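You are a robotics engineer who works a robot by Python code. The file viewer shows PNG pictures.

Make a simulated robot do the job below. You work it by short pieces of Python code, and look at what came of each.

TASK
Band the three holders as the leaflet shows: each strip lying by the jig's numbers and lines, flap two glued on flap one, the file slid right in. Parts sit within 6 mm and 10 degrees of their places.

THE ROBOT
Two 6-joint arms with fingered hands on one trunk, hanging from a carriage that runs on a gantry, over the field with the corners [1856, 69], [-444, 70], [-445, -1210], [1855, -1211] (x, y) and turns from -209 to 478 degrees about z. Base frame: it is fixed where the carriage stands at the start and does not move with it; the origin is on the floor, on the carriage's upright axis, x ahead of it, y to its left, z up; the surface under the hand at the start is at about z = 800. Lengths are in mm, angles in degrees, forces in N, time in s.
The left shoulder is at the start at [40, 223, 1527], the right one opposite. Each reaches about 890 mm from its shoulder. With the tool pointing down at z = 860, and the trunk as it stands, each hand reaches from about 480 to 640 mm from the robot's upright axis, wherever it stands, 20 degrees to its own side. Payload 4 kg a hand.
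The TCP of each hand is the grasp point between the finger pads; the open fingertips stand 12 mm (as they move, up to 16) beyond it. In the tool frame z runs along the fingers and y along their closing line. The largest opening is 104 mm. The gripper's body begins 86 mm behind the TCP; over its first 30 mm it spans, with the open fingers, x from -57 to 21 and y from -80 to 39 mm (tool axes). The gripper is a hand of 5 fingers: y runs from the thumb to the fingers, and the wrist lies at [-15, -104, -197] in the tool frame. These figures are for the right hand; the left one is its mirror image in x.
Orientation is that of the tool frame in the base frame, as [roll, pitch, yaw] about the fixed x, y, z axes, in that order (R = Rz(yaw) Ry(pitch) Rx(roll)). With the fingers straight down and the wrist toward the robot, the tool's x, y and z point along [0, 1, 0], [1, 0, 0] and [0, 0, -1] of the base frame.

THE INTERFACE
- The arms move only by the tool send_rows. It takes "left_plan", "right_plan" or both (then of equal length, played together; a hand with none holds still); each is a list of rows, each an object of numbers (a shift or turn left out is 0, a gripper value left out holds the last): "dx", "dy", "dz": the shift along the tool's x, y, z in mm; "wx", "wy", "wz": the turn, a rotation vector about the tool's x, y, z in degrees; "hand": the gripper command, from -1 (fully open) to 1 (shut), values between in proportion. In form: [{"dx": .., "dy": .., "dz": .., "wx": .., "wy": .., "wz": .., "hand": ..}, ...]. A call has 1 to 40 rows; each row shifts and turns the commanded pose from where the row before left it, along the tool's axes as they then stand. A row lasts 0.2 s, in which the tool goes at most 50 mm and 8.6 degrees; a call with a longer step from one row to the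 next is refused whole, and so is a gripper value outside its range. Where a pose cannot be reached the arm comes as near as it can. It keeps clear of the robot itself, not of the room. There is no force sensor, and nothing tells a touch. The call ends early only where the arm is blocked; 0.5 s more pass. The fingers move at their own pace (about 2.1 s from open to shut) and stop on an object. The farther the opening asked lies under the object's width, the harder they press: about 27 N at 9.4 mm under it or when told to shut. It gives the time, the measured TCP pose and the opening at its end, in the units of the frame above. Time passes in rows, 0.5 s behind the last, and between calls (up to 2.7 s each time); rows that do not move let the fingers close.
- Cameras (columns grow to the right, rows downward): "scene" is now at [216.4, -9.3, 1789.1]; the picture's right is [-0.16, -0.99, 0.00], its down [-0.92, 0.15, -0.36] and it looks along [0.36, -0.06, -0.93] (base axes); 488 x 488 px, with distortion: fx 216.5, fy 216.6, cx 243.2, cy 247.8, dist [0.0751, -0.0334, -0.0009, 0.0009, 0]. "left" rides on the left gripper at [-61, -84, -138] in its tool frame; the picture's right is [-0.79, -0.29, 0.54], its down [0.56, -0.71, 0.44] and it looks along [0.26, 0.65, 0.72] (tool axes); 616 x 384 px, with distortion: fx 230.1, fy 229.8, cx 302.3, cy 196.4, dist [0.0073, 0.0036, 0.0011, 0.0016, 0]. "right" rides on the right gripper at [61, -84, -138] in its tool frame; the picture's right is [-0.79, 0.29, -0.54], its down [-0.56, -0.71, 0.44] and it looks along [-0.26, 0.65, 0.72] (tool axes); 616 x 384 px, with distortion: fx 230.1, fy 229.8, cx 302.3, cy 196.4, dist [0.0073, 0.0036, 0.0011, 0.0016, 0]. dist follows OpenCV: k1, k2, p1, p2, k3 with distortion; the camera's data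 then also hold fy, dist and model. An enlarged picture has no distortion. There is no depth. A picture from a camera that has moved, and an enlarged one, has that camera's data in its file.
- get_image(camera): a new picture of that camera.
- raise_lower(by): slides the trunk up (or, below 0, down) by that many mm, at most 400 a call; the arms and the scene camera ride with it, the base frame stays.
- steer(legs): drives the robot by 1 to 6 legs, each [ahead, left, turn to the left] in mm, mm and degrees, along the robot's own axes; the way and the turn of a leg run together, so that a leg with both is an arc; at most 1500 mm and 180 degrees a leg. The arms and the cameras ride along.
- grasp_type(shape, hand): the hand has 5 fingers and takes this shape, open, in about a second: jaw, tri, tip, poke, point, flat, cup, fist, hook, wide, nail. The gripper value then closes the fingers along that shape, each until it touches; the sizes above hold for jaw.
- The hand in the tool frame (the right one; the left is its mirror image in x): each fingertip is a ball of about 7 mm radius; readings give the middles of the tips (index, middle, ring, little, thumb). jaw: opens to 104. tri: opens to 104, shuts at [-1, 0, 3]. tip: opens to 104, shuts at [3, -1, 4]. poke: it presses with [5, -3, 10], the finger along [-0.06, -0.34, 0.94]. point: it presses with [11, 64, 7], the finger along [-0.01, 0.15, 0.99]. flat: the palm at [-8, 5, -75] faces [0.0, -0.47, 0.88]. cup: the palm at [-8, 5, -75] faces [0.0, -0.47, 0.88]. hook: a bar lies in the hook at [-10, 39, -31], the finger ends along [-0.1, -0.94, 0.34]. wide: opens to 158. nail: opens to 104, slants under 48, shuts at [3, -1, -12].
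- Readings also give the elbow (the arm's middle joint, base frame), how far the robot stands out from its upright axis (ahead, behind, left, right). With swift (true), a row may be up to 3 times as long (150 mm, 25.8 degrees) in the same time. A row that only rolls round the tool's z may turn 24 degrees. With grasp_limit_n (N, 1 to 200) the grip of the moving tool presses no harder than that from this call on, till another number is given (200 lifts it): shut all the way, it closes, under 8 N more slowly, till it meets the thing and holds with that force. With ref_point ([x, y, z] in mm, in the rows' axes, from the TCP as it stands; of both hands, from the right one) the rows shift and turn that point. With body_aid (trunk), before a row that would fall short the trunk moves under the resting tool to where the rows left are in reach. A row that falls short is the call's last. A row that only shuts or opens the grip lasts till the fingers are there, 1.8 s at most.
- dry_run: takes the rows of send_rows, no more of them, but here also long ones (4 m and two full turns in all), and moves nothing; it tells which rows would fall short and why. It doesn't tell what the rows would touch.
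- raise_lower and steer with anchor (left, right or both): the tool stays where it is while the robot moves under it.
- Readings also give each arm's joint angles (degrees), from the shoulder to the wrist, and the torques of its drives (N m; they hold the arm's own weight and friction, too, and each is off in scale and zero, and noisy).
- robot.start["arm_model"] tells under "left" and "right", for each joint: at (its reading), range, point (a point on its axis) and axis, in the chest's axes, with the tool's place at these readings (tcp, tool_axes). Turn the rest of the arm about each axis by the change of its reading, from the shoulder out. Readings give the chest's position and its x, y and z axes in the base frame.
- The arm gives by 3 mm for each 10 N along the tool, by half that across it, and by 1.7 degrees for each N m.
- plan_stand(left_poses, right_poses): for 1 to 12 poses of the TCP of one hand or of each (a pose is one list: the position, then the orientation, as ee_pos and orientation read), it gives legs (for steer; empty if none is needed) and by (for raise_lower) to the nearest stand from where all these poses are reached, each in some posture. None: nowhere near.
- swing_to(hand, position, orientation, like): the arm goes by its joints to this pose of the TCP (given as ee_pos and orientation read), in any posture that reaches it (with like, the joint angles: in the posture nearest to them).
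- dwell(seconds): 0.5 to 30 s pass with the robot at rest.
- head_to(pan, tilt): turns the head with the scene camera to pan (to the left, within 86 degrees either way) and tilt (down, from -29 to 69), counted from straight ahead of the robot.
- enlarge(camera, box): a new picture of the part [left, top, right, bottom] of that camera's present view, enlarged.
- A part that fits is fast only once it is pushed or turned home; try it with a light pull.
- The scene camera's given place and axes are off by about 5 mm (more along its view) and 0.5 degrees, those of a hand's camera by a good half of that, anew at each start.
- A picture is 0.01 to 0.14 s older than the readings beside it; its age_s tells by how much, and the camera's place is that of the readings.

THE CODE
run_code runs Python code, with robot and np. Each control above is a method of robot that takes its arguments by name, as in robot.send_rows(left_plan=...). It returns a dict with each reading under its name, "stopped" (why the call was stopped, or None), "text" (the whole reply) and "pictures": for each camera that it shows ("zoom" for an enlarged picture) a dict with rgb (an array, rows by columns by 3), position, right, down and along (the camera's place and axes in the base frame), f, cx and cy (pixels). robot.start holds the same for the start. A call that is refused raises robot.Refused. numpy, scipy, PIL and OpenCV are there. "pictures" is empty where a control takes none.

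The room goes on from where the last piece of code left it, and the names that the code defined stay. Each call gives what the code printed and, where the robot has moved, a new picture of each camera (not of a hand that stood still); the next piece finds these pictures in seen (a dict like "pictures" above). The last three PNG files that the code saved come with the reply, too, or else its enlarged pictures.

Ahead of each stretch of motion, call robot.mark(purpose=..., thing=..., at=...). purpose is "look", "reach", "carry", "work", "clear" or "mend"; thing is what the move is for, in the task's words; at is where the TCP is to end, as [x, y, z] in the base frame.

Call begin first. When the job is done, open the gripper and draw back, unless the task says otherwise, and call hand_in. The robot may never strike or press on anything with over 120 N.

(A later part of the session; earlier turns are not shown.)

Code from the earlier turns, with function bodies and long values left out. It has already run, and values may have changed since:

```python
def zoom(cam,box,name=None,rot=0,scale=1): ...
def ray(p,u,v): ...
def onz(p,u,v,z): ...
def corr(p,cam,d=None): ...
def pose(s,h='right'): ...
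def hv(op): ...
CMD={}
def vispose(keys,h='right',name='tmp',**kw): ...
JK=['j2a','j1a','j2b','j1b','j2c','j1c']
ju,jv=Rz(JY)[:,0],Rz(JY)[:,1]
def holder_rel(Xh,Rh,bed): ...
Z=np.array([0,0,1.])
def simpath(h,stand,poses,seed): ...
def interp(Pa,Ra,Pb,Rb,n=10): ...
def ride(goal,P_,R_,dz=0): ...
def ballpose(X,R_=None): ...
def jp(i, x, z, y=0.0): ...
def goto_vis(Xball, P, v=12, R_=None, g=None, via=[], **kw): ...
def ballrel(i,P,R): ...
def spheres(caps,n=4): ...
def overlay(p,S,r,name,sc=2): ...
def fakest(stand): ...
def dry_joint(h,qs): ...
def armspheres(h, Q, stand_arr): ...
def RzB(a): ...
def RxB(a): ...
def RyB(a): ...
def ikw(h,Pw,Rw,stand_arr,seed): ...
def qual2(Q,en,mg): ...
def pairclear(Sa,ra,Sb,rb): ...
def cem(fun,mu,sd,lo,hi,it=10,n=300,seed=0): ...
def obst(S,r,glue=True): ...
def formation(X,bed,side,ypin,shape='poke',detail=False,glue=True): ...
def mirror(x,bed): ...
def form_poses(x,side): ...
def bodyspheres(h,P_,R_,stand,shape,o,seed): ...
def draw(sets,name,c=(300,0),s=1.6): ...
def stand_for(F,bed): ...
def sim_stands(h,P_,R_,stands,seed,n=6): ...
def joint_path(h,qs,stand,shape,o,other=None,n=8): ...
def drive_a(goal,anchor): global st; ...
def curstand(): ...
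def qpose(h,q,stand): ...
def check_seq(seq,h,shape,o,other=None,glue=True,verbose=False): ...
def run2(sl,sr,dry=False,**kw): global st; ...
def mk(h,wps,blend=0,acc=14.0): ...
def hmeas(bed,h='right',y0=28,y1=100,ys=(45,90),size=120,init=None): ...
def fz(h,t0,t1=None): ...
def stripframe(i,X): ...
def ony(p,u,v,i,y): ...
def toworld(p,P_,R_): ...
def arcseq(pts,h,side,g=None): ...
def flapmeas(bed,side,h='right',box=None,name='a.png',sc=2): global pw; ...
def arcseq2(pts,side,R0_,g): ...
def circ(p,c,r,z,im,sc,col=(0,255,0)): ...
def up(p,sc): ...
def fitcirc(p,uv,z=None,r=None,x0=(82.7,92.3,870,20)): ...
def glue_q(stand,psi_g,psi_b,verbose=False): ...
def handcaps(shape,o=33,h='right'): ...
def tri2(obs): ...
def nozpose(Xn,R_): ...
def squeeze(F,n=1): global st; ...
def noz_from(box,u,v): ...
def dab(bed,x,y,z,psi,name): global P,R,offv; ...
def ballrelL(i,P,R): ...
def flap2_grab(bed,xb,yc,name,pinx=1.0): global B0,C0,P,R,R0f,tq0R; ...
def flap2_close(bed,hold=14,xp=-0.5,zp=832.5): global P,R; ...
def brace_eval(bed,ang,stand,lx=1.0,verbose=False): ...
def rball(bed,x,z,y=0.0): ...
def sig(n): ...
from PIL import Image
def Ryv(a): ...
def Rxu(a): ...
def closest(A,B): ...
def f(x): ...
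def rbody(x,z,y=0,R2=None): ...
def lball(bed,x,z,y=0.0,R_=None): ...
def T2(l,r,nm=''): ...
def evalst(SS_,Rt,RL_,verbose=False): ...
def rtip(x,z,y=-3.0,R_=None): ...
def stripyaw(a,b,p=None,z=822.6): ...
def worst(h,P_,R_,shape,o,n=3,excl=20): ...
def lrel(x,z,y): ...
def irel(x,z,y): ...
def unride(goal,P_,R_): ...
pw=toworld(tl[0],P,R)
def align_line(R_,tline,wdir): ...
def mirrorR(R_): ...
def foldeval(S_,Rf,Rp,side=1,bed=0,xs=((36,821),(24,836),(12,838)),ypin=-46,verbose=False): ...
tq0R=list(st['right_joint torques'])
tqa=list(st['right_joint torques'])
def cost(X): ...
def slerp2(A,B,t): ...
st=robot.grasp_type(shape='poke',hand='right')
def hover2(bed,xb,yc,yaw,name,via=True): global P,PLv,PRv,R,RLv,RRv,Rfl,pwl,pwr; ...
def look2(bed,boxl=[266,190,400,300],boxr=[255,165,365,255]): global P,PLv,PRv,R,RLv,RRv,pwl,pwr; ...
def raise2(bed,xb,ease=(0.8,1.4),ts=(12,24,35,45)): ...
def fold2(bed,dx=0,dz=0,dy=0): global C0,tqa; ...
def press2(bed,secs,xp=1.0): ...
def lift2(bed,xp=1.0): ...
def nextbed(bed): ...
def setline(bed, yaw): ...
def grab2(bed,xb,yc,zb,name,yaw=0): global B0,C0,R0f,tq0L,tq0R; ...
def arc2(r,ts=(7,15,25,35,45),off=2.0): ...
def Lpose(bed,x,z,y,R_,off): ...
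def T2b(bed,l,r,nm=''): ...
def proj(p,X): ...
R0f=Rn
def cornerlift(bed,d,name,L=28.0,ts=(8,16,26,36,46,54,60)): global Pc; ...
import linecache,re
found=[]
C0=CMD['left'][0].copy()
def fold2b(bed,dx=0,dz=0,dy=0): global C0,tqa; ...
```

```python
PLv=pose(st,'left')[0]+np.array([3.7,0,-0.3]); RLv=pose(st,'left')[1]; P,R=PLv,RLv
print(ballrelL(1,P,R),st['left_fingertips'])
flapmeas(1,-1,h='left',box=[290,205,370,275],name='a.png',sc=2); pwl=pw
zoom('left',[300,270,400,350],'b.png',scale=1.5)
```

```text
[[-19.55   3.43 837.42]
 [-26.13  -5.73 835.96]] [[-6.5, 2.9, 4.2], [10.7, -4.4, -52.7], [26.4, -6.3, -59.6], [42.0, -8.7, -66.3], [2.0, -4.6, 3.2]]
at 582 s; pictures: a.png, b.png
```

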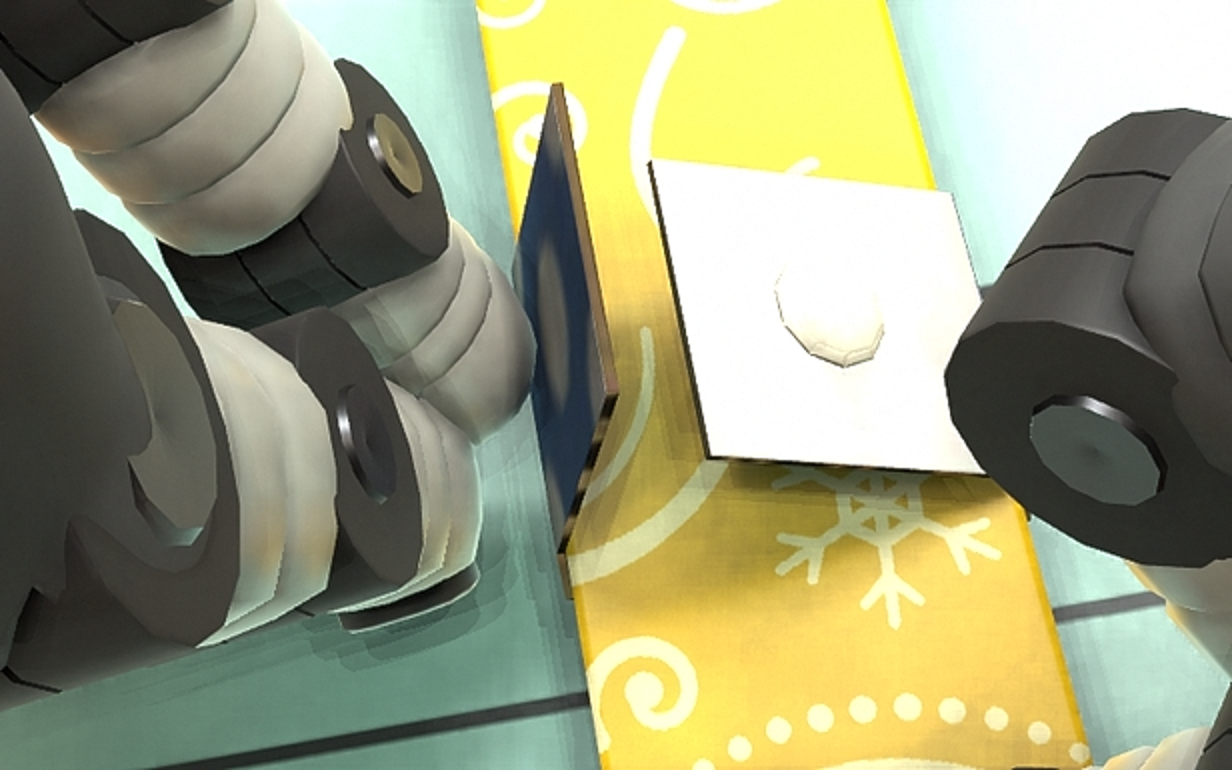

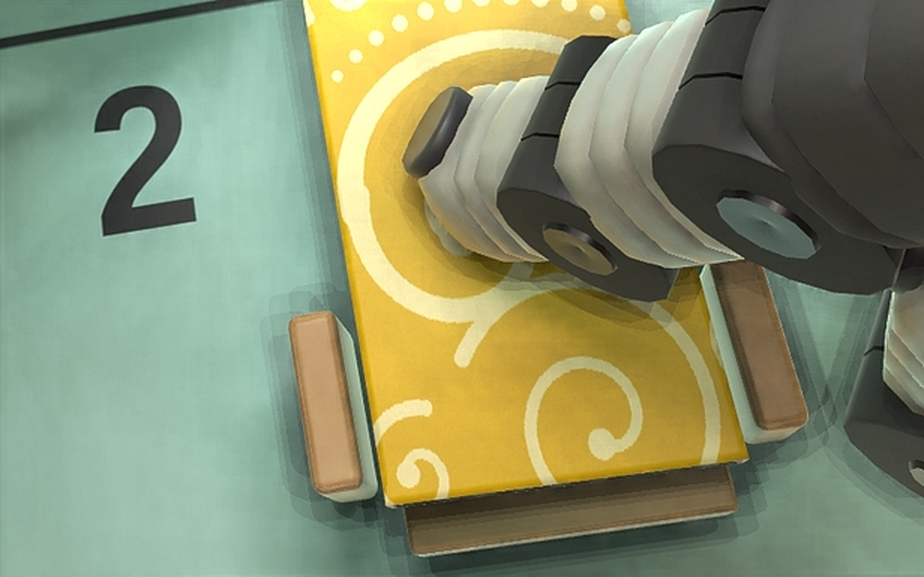

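```python
print('dot',stripframe(1,onz(pwl,830/2,305/2,836)).round(1),'f1 end',stripframe(1,onz(pwl,652/2,162/2,839)).round(1),stripframe(1,onz(pwl,708/2,458/2,839)).round(1))
robot.mark(purpose='work',thing='flap two of the blue strip',at=[float(v) for v in arcseq2([(14,830,0)],-1,R0f,0)[0][0].round()])
seq=arcseq2([(18,839,0),(15.5,839.3,0),(14,837.5,0),(13.8,835,0),(13.8,832.4,0),(13.8,830.3,0)],-1,R0f,hv(2))
run2(seq+[seq[-1]]*6,[],grasp_limit_n=6)
print('pin',fz('right',tq0R)[1],'left',fz('left',tqa)[1])
PLv=pose(st,'left')[0]+np.array([3.7,0,-0.3]); RLv=pose(st,'left')[1]; P,R=PLv,RLv
print(ballrelL(1,P,R),st['left_fingertips'])
flapmeas(1,-1,h='left',box=[290,205,370,275],name='a.png',sc=2); pwl=pw
```

```text
dot [  5.3   1.9 836. ] f1 end [ -4.3  13.6 839. ] [ -4.7  -8.3 839. ]
left [339.0, 41.5, 832.9] meas-cmd [-0.3 -0.9 -0.3] open 0.2 tq [21.43, -2.89, -0.07, 6.94, -0.74, 0.61, -0.08]
right [368.8, 8.6, 832.5] meas-cmd [-0.4  3.   3.6] open 0.0 tq [13.89, -2.54, 0.32, 3.4, -0.47, -0.2, 0.04]
pin [6.7 7.9 nan 7.2 6.4 5.9 nan] left [0.8 6.7 nan 0.4 1.7 0.4 nan]
[[-12.29   2.42 830.75]
 [-19.32  -6.35 829.84]] [[-6.5, 2.9, 4.2], [9.6, -3.8, -50.4], [26.1, -7.7, -58.3], [41.7, -8.6, -64.6], [2.1, -4.2, 2.5]]
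at 586 s; pictures: scene, left, a.png
```

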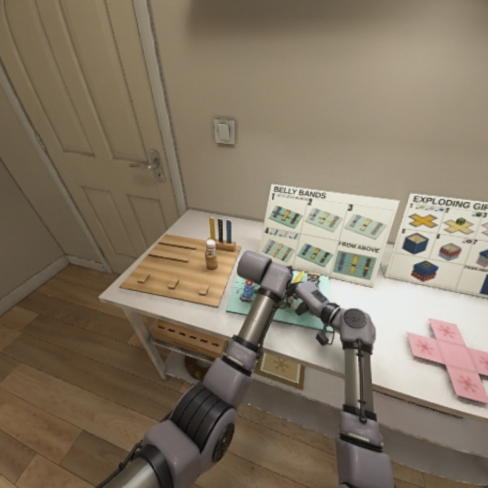

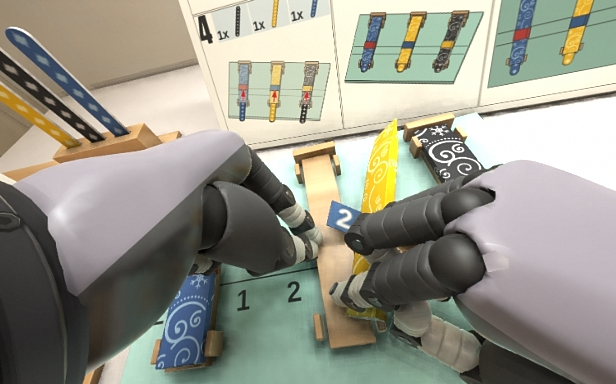

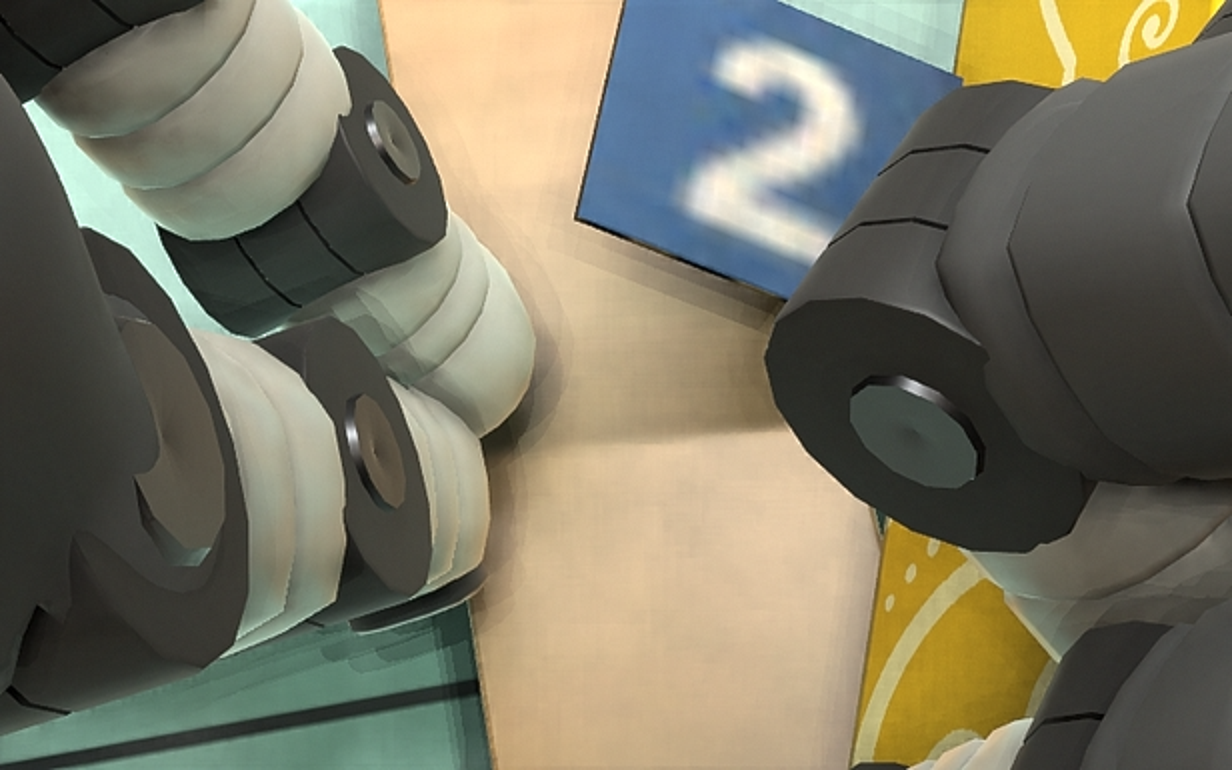

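```python
zoom('left',[300,100,480,360],'a.png',scale=2)
Image.fromarray(robot.get_image(camera='right')['pictures']['right']['rgb']).resize((1232,768),Image.BICUBIC).save('b.png')
zoom('scene',[220,250,345,345],'c.png',scale=2)
print(st['right_fingertips'])
```

```text
[[6.8, 2.9, 3.4], [-10.3, -4.0, -46.8], [-25.3, -6.7, -55.3], [-42.3, -10.5, -61.1], [6.2, -3.0, -40.6]]
at 590 s; pictures: a.png, b.png, c.png
```

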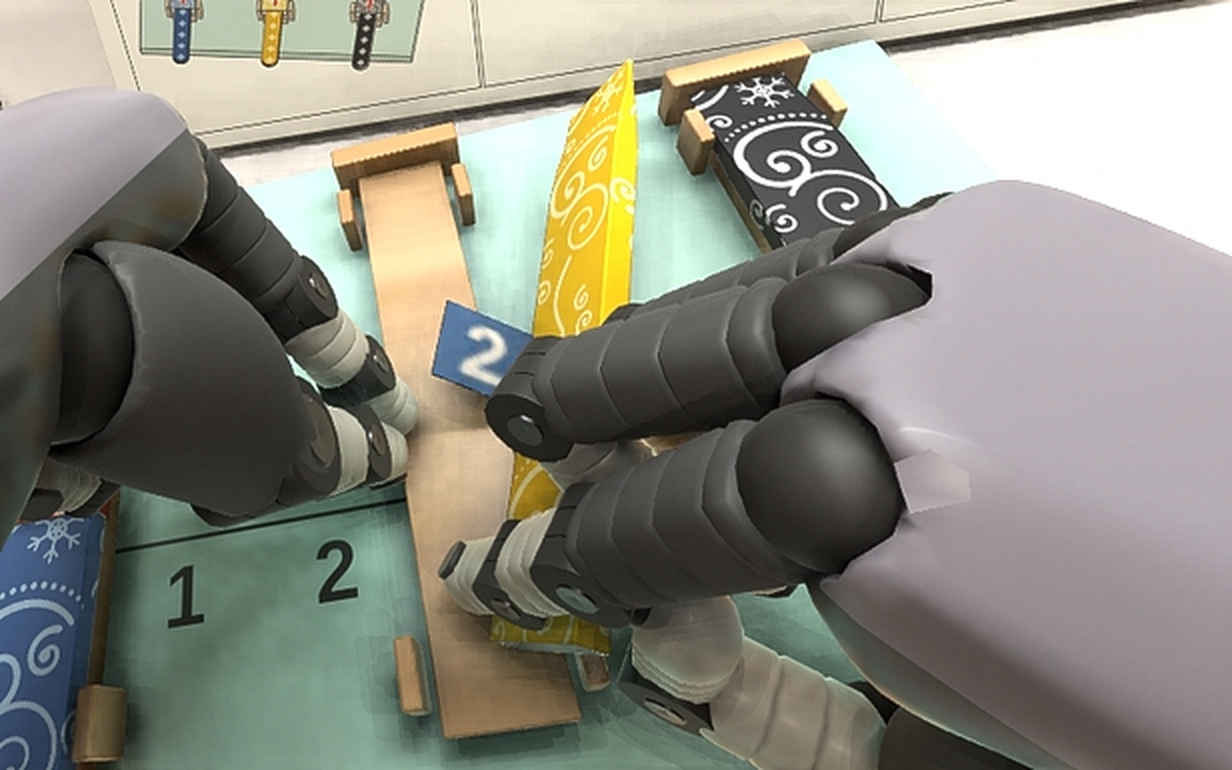

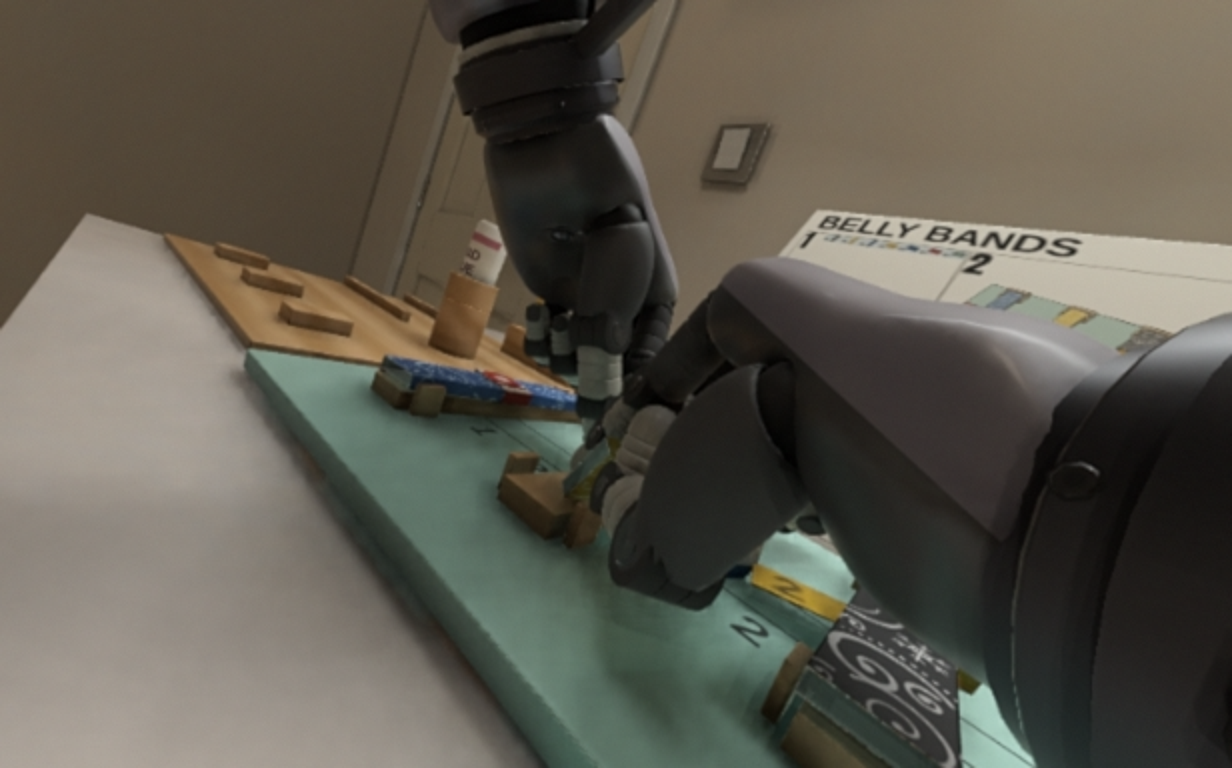

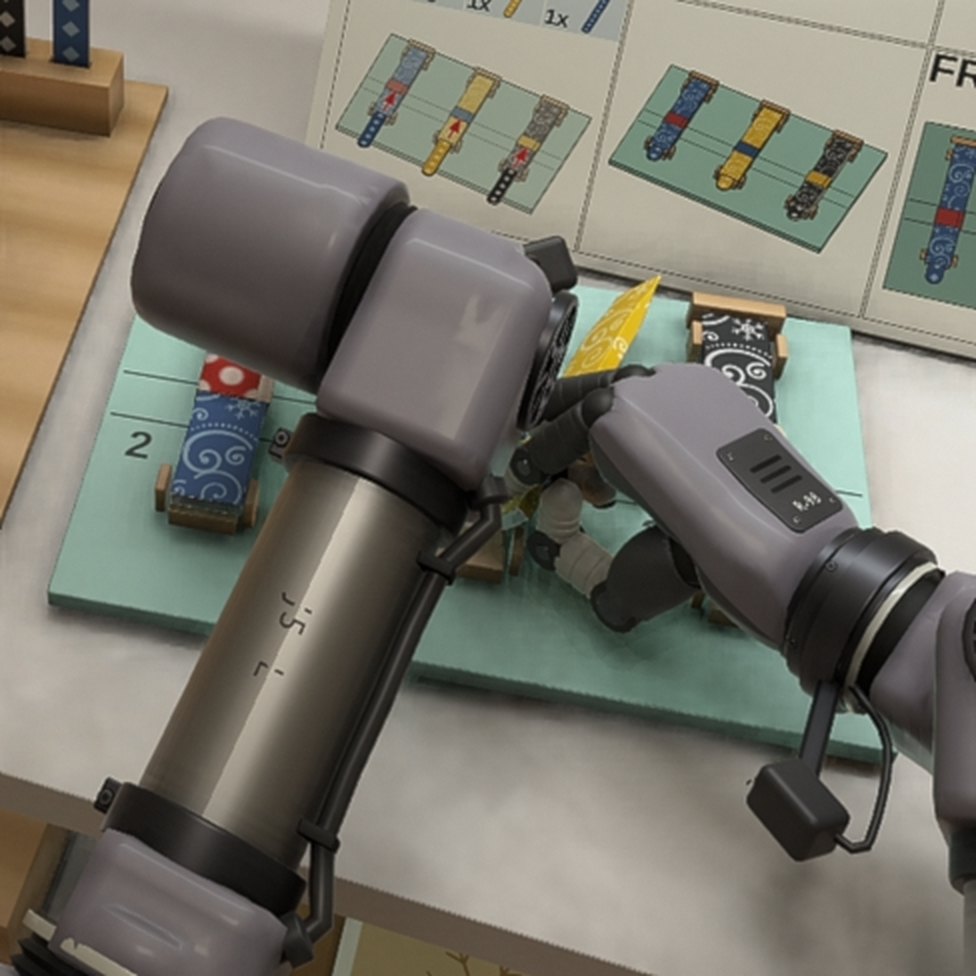

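```python
PRv,RRv=pose(st,'right'); PRv=PRv+np.array([2.6,1.5,1.2])
P,R=PLv,RLv; flapmeas(1,-1,h='left',box=[300,100,480,360],name='a.png',sc=2); pwl=pw
P,R=PRv,RRv; flapmeas(1,-1,h='right',box=[260,200,400,310],name='b.png',sc=2); pwr=pw
ps=zoom('scene',[270,268,320,318],'c.png',scale=2)
for nm,u,v,z in [('bed fl',445,737,822),('bed fr',578,720,822),('stop top l',331,152,832),('stop top r',455,124,832)]:
    print(nm,stripframe(1,onz(pwl,u/2,v/2,z)).round(1))
```

```text
bed fl [-14.2 -67.4 822. ]
bed fr [ 12.6 -67.7 822. ]
stop top l [-21.   96.3 832. ]
stop top r [ 20.5  95.6 832. ]
at 593 s; pictures: a.png, b.png, c.png
```

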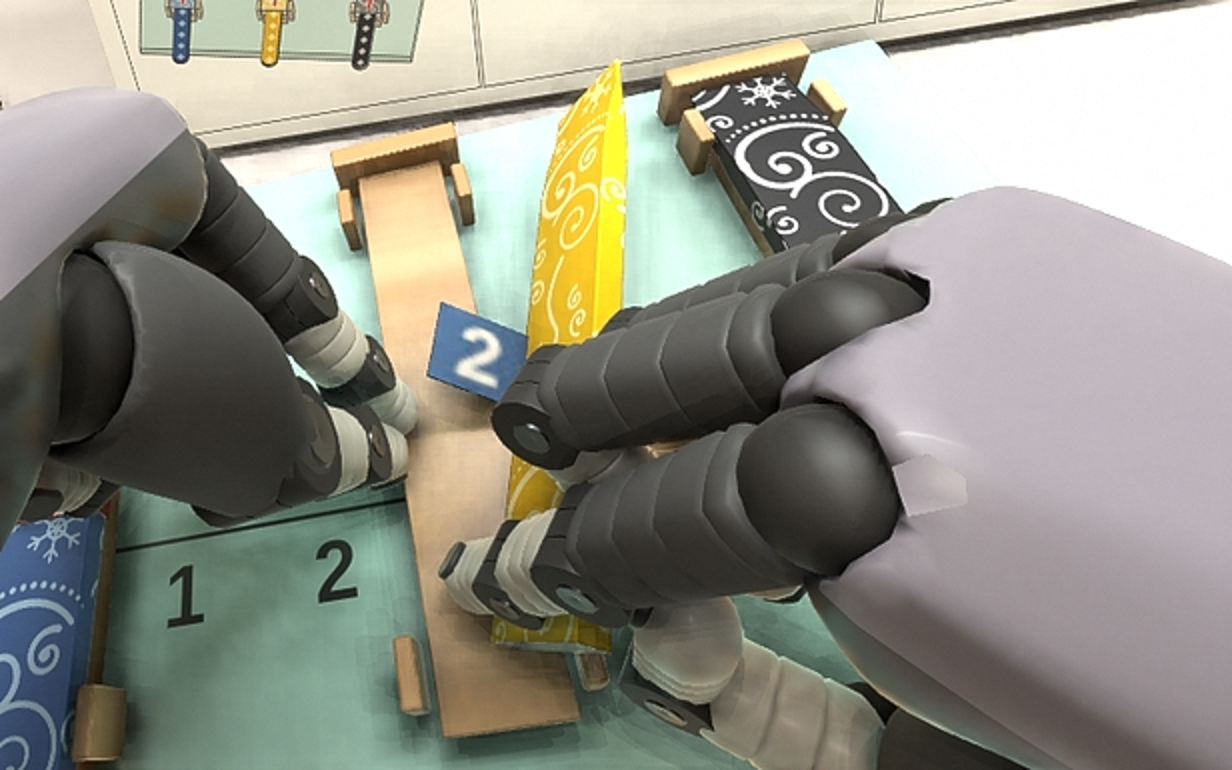

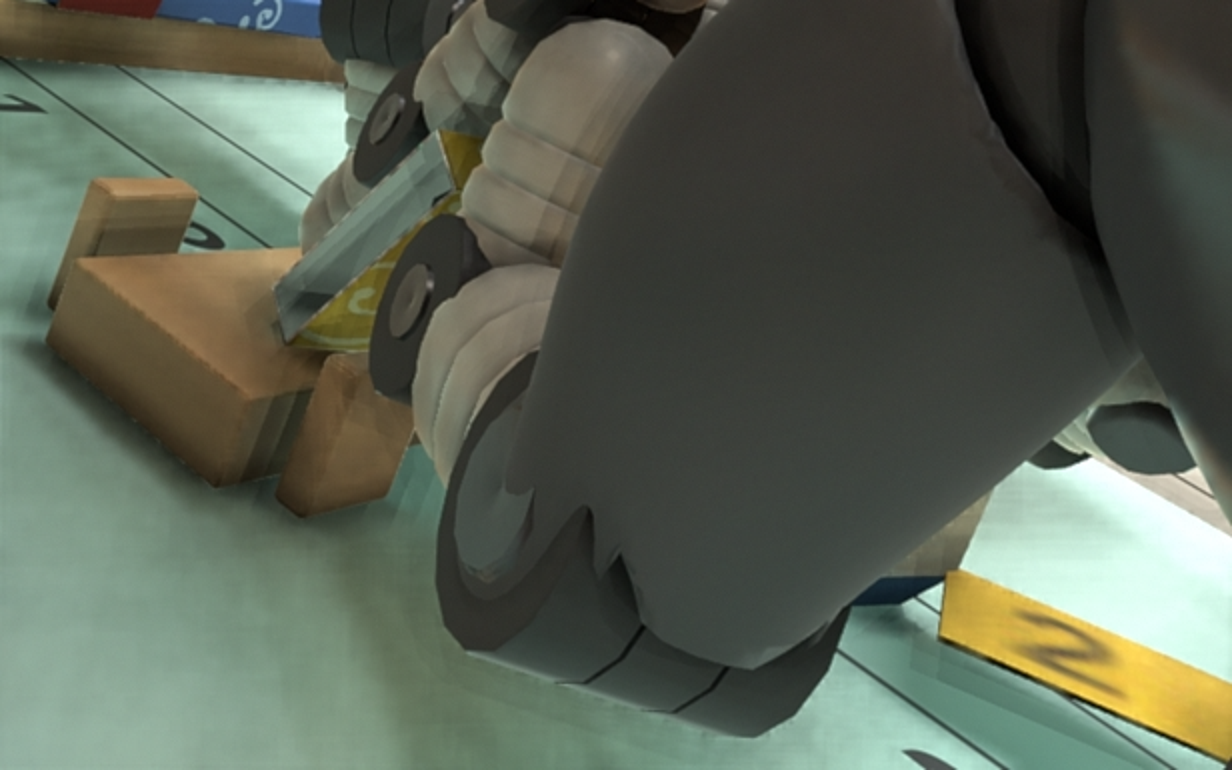

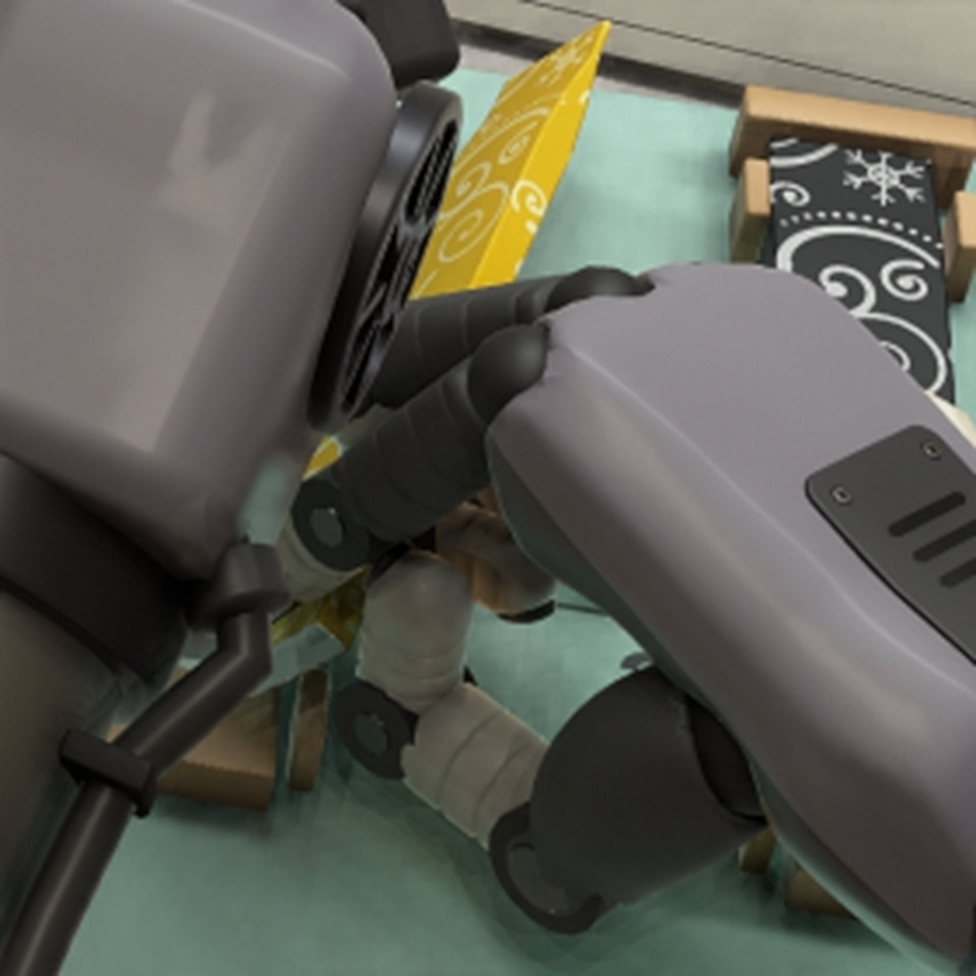

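```python
T2b(1,(495,642),(272,290),'mouth top left'); T2b(1,(575,645),(440,130),'mouth top right'); T2b(1,(610,652),(457,190),'mouth bottom right')
pc=corr(ps,'scene'); 
o,d=ray(pc,745/2,88/2); X=onz(pc,745/2,88/2,832); print('stop2 top l (scene)',stripframe(2,X))
X,e=tri2([(pwl,618/2,62/2),(pc,607/2,20/2)]); print('rear right',stripframe(1,X),e)
for k in range(5): print(k,stripframe(1,PRv+RRv@np.array(st['right_fingertips'][k])).round())
for z in (824,830,836): print(z,[stripframe(1,onz(pwl,u/2,v/2,z)).round(1) for u,v in [(440,303),(427,374),(527,335)]])
```

```text
mouth top left [  0.9 -51.6 827.8] [1.62, 1.62]
mouth top right [ 15.3 -56.5 853.1] [2.44, 2.44]
mouth bottom right [ 20.9 -58.2 849.5] [2.2, 2.2]
stop2 top l (scene) [-24.37  97.12 832.  ]
rear right [ 52.31  51.71 883.5 ] [2.8, 2.8]
0 [ -1. -38. 835.]
1 [ 45. -44. 861.]
2 [ 61. -38. 861.]
3 [ 77. -29. 858.]
4 [ 30. -54. 862.]
824 [array([  3.5,  34.3, 824. ]), array([ -3.9,  13.1, 824. ]), array([ 24.3,  18.7, 824. ])]
830 [array([  3.5,  30.5, 830. ]), array([ -3.7,   9.9, 830. ]), array([ 23.5,  15.4, 830. ])]
836 [array([  3.4,  26.6, 836. ]), array([ -3.4,   6.8, 836. ]), array([ 22.7,  12. , 836. ])]
at 593 s; pictures: none, as the robot has not moved
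```

```python
robot.mark(purpose='mend',thing='yellow holder',at=[float(v) for v in (CMD['right'][0]+Z*14).round()])
sr=mk('right',[dict(p=CMD['right'][0]+Z*14,v=1.6)])
sl=mk('left',[dict(p=CMD['left'][0]+Z*22-ju*14,v=4)])
run2(sl,sr)
def lookL(box,name='a.png'):
    global P,R,PLv,RLv,pwl
    try: PLv,RLv=vispose(JK,'left')
    except Exception as e:
        print('no vis'); PLv=pose(st,'left')[0]+np.array([3.7,0,-0.3]); RLv=pose(st,'left')[1]
    P,R=PLv,RLv; flapmeas(1,-1,h='left',box=box,name=name,sc=2); pwl=pw
def lookR(box,name='b.png'):
    global P,R,PRv,RRv,pwr
    try: PRv,RRv=vispose(JK,'right')
    except Exception as e:
        print('no vis'); PRv=pose(st,'right')[0]+np.array([2.3,1.0,0.3]); RRv=pose(st,'right')[1]
    P,R=PRv,RRv; flapmeas(1,-1,h='right',box=box,name=name,sc=2); pwr=pw
lookL([300,130,480,360]); lookR([250,200,410,320])
```

```text
left [325.5, 40.8, 854.6] meas-cmd [ 0.1 -0.3 -0.6] open 0.2 tq [21.95, -2.82, -0.33, 7.57, -0.78, 0.7, -0.02]
right [368.8, 5.5, 843.8] meas-cmd [-0.4 -0.1  0.9] open 0.0 tq [17.74, -4.22, 0.42, 6.25, 0.47, 0.39, 0.17]
vis [330.34  41.48 854.62] [-175.14   20.5  -161.24] n 3 rms 0.02 read [325.51  41.55 853.37] vis-cmd [ 4.98  0.42 -0.58]
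vis [370.91   6.06 842.79] [ 136.66  -15.92 -124.86] n 2 rms 0.00 read [368.26   5.65 842.7 ] vis-cmd [ 1.76  0.42 -0.11]
at 598 s; pictures: scene, right, left, a.png, b.png
```

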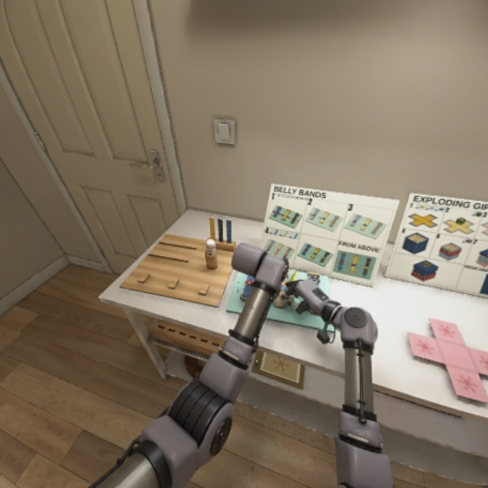

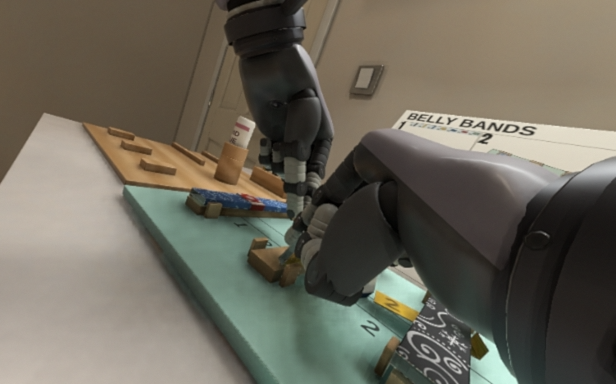

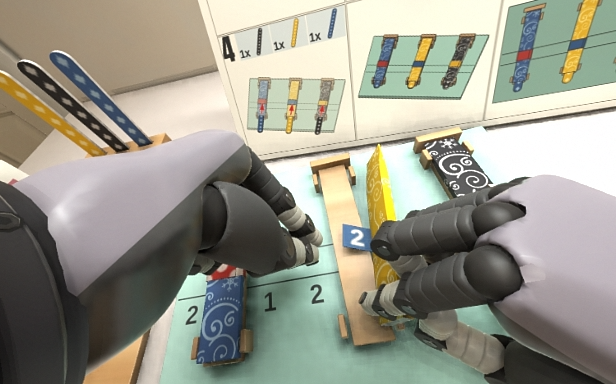

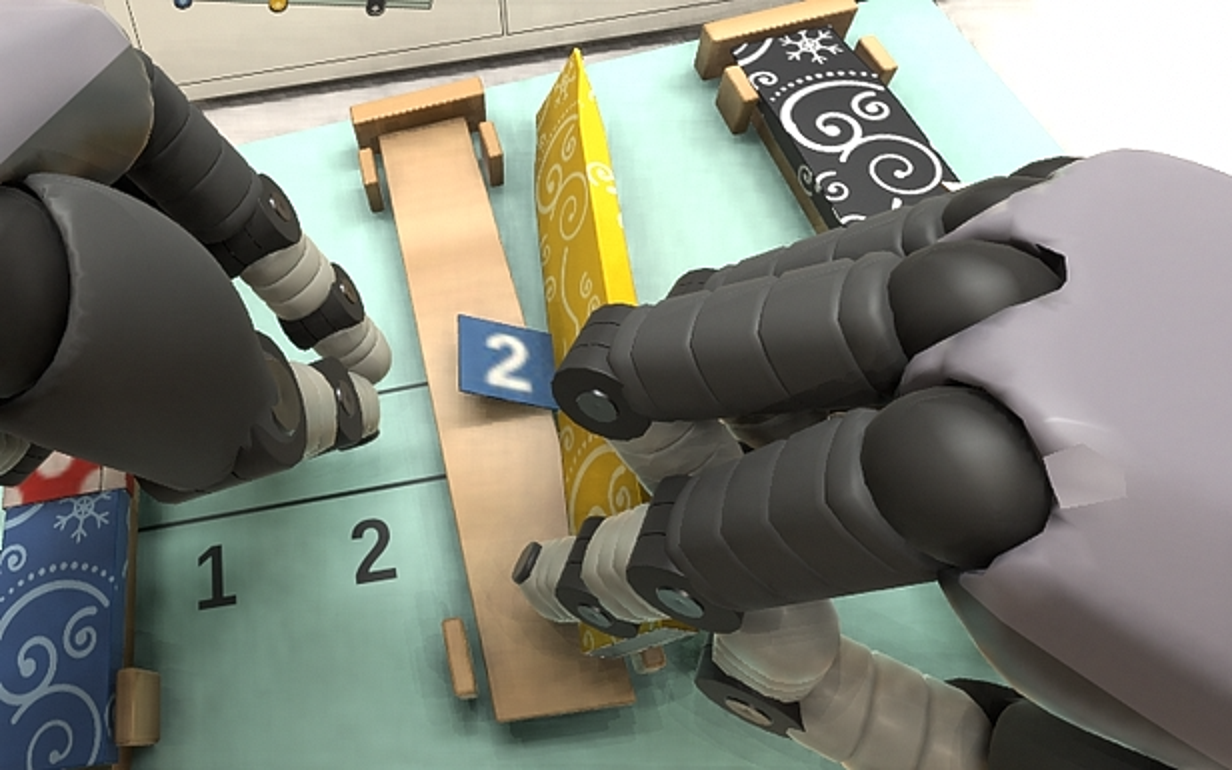

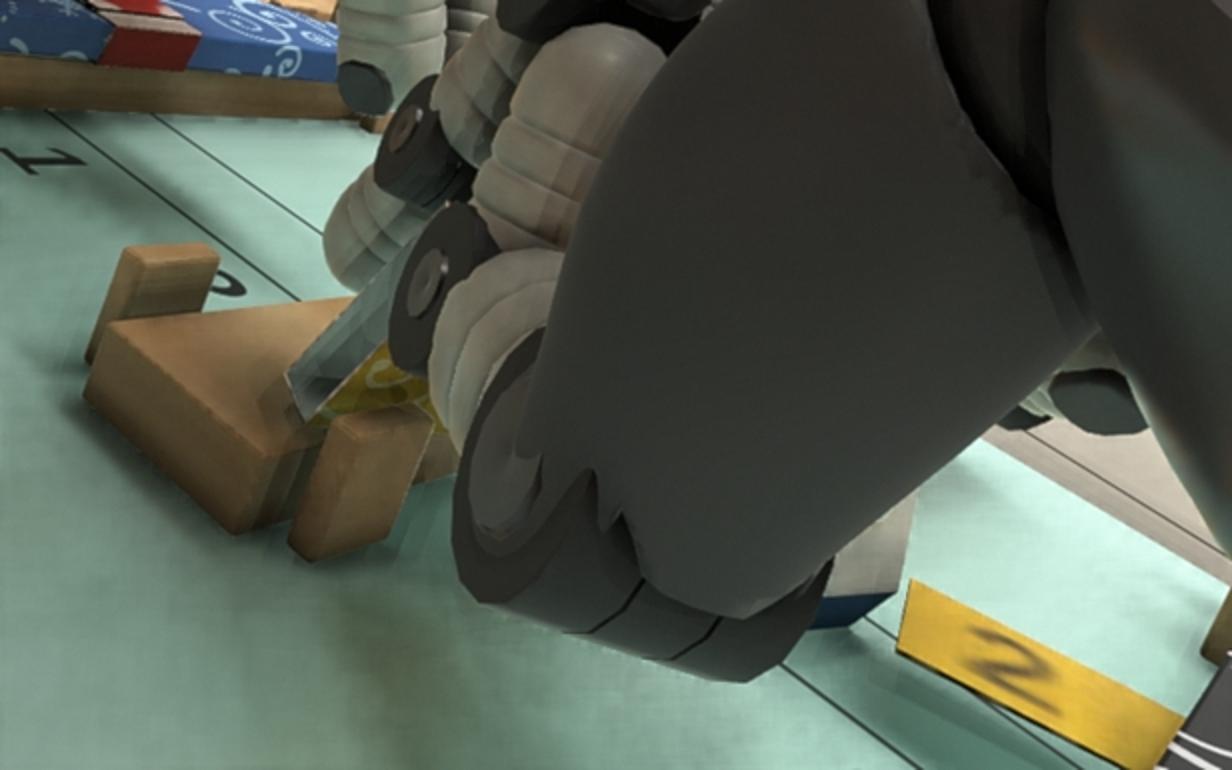

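```python
Pt=CMD['right'][0]+Z*62+ju*30
robot.mark(purpose='mend',thing='yellow holder',at=[float(v) for v in Pt.round()])
sr=mk('right',[dict(p=CMD['right'][0]+Z*16,v=2.5),dict(p=CMD['right'][0]+Z*35,v=6),dict(p=Pt,v=10)],blend=6)
check_seq(sr,'right','poke',0)
run2([],sr)
lookL([320,140,460,350]); lookR([250,220,400,340])
```

```text
min qual 13 obst 4 other 999
left [325.5, 40.7, 854.5] meas-cmd [ 0.1 -0.4 -0.7] open 0.2 tq [22.05, -3.33, 0.04, 7.26, -0.85, 0.66, -0.04]
right [399.0, 8.2, 906.1] meas-cmd [-0.  -0.3  1.2] open 0.0 tq [18.39, -3.05, 0.24, 5.95, 0.49, 0.56, 0.19]
vis [329.59  41.72 853.7 ] [-175.15   20.51 -161.15] n 3 rms 0.03 read [325.17  41.57 853.29] vis-cmd [ 4.24  0.66 -1.49]
vis [401.15   8.38 905.27] [ 136.64  -16.01 -124.77] n 4 rms 0.05 read [398.23   7.13 903.79] vis-cmd [ 2.13 -0.11  0.37]
at 604 s; pictures: scene, right, a.png, b.png
```

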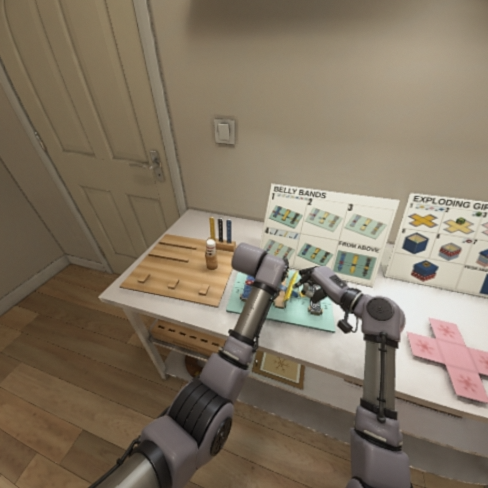

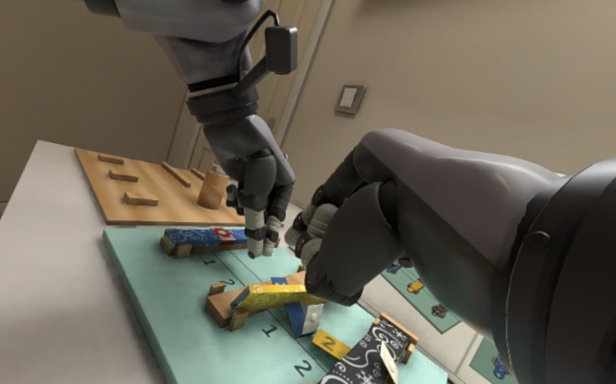

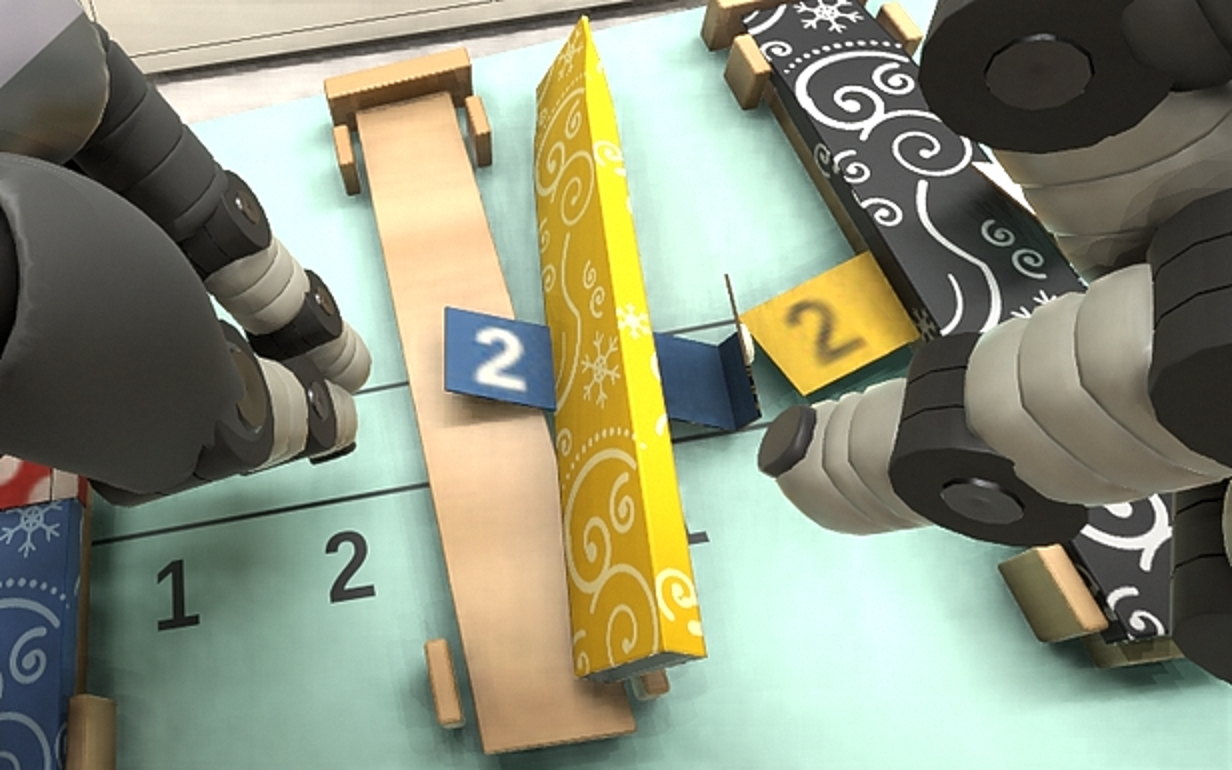

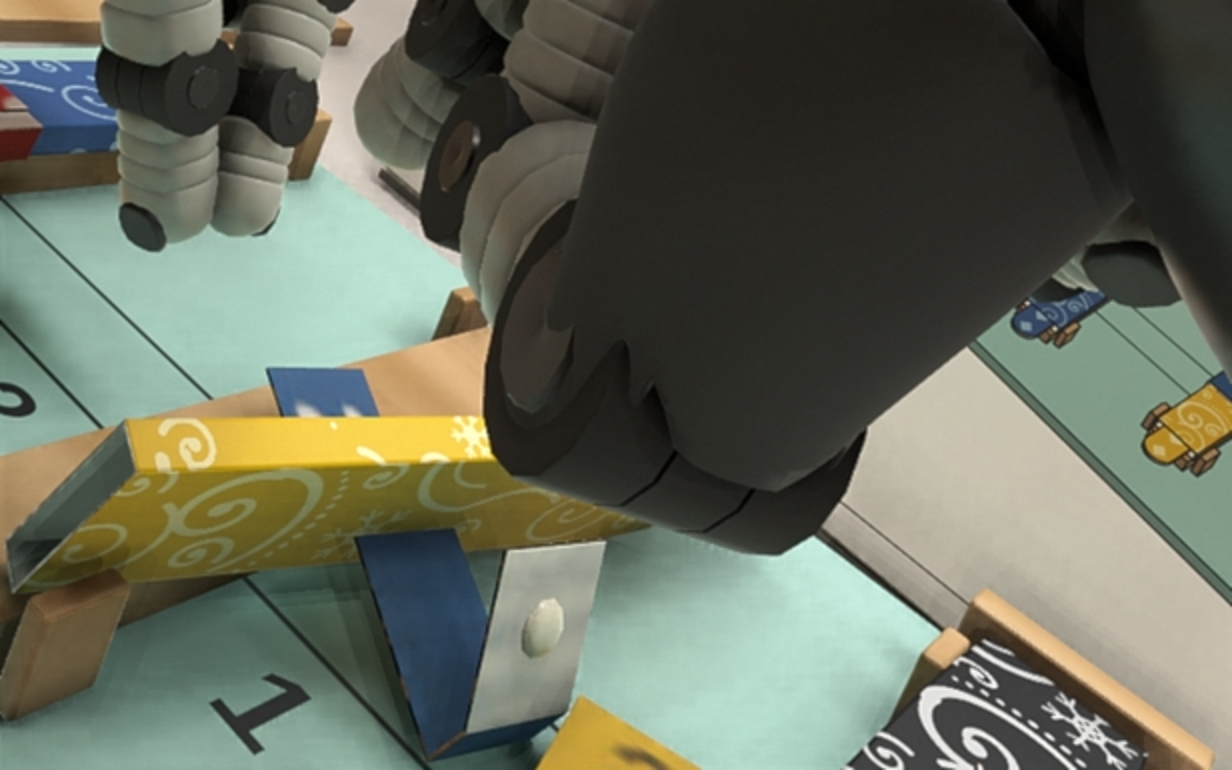

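```python
P,R=PRv,RRv; flapmeas(1,-1,h='right',box=[270,275,335,335],name='b.png',sc=2); pwr=pw
P,R=PLv,RLv; flapmeas(1,-1,h='left',box=[335,205,435,270],name='a.png',sc=2); pwl=pw
ps=zoom('scene',[270,268,320,318],'c.png',scale=2)
```

```text
at 607 s; pictures: b.png, a.png, c.png
```

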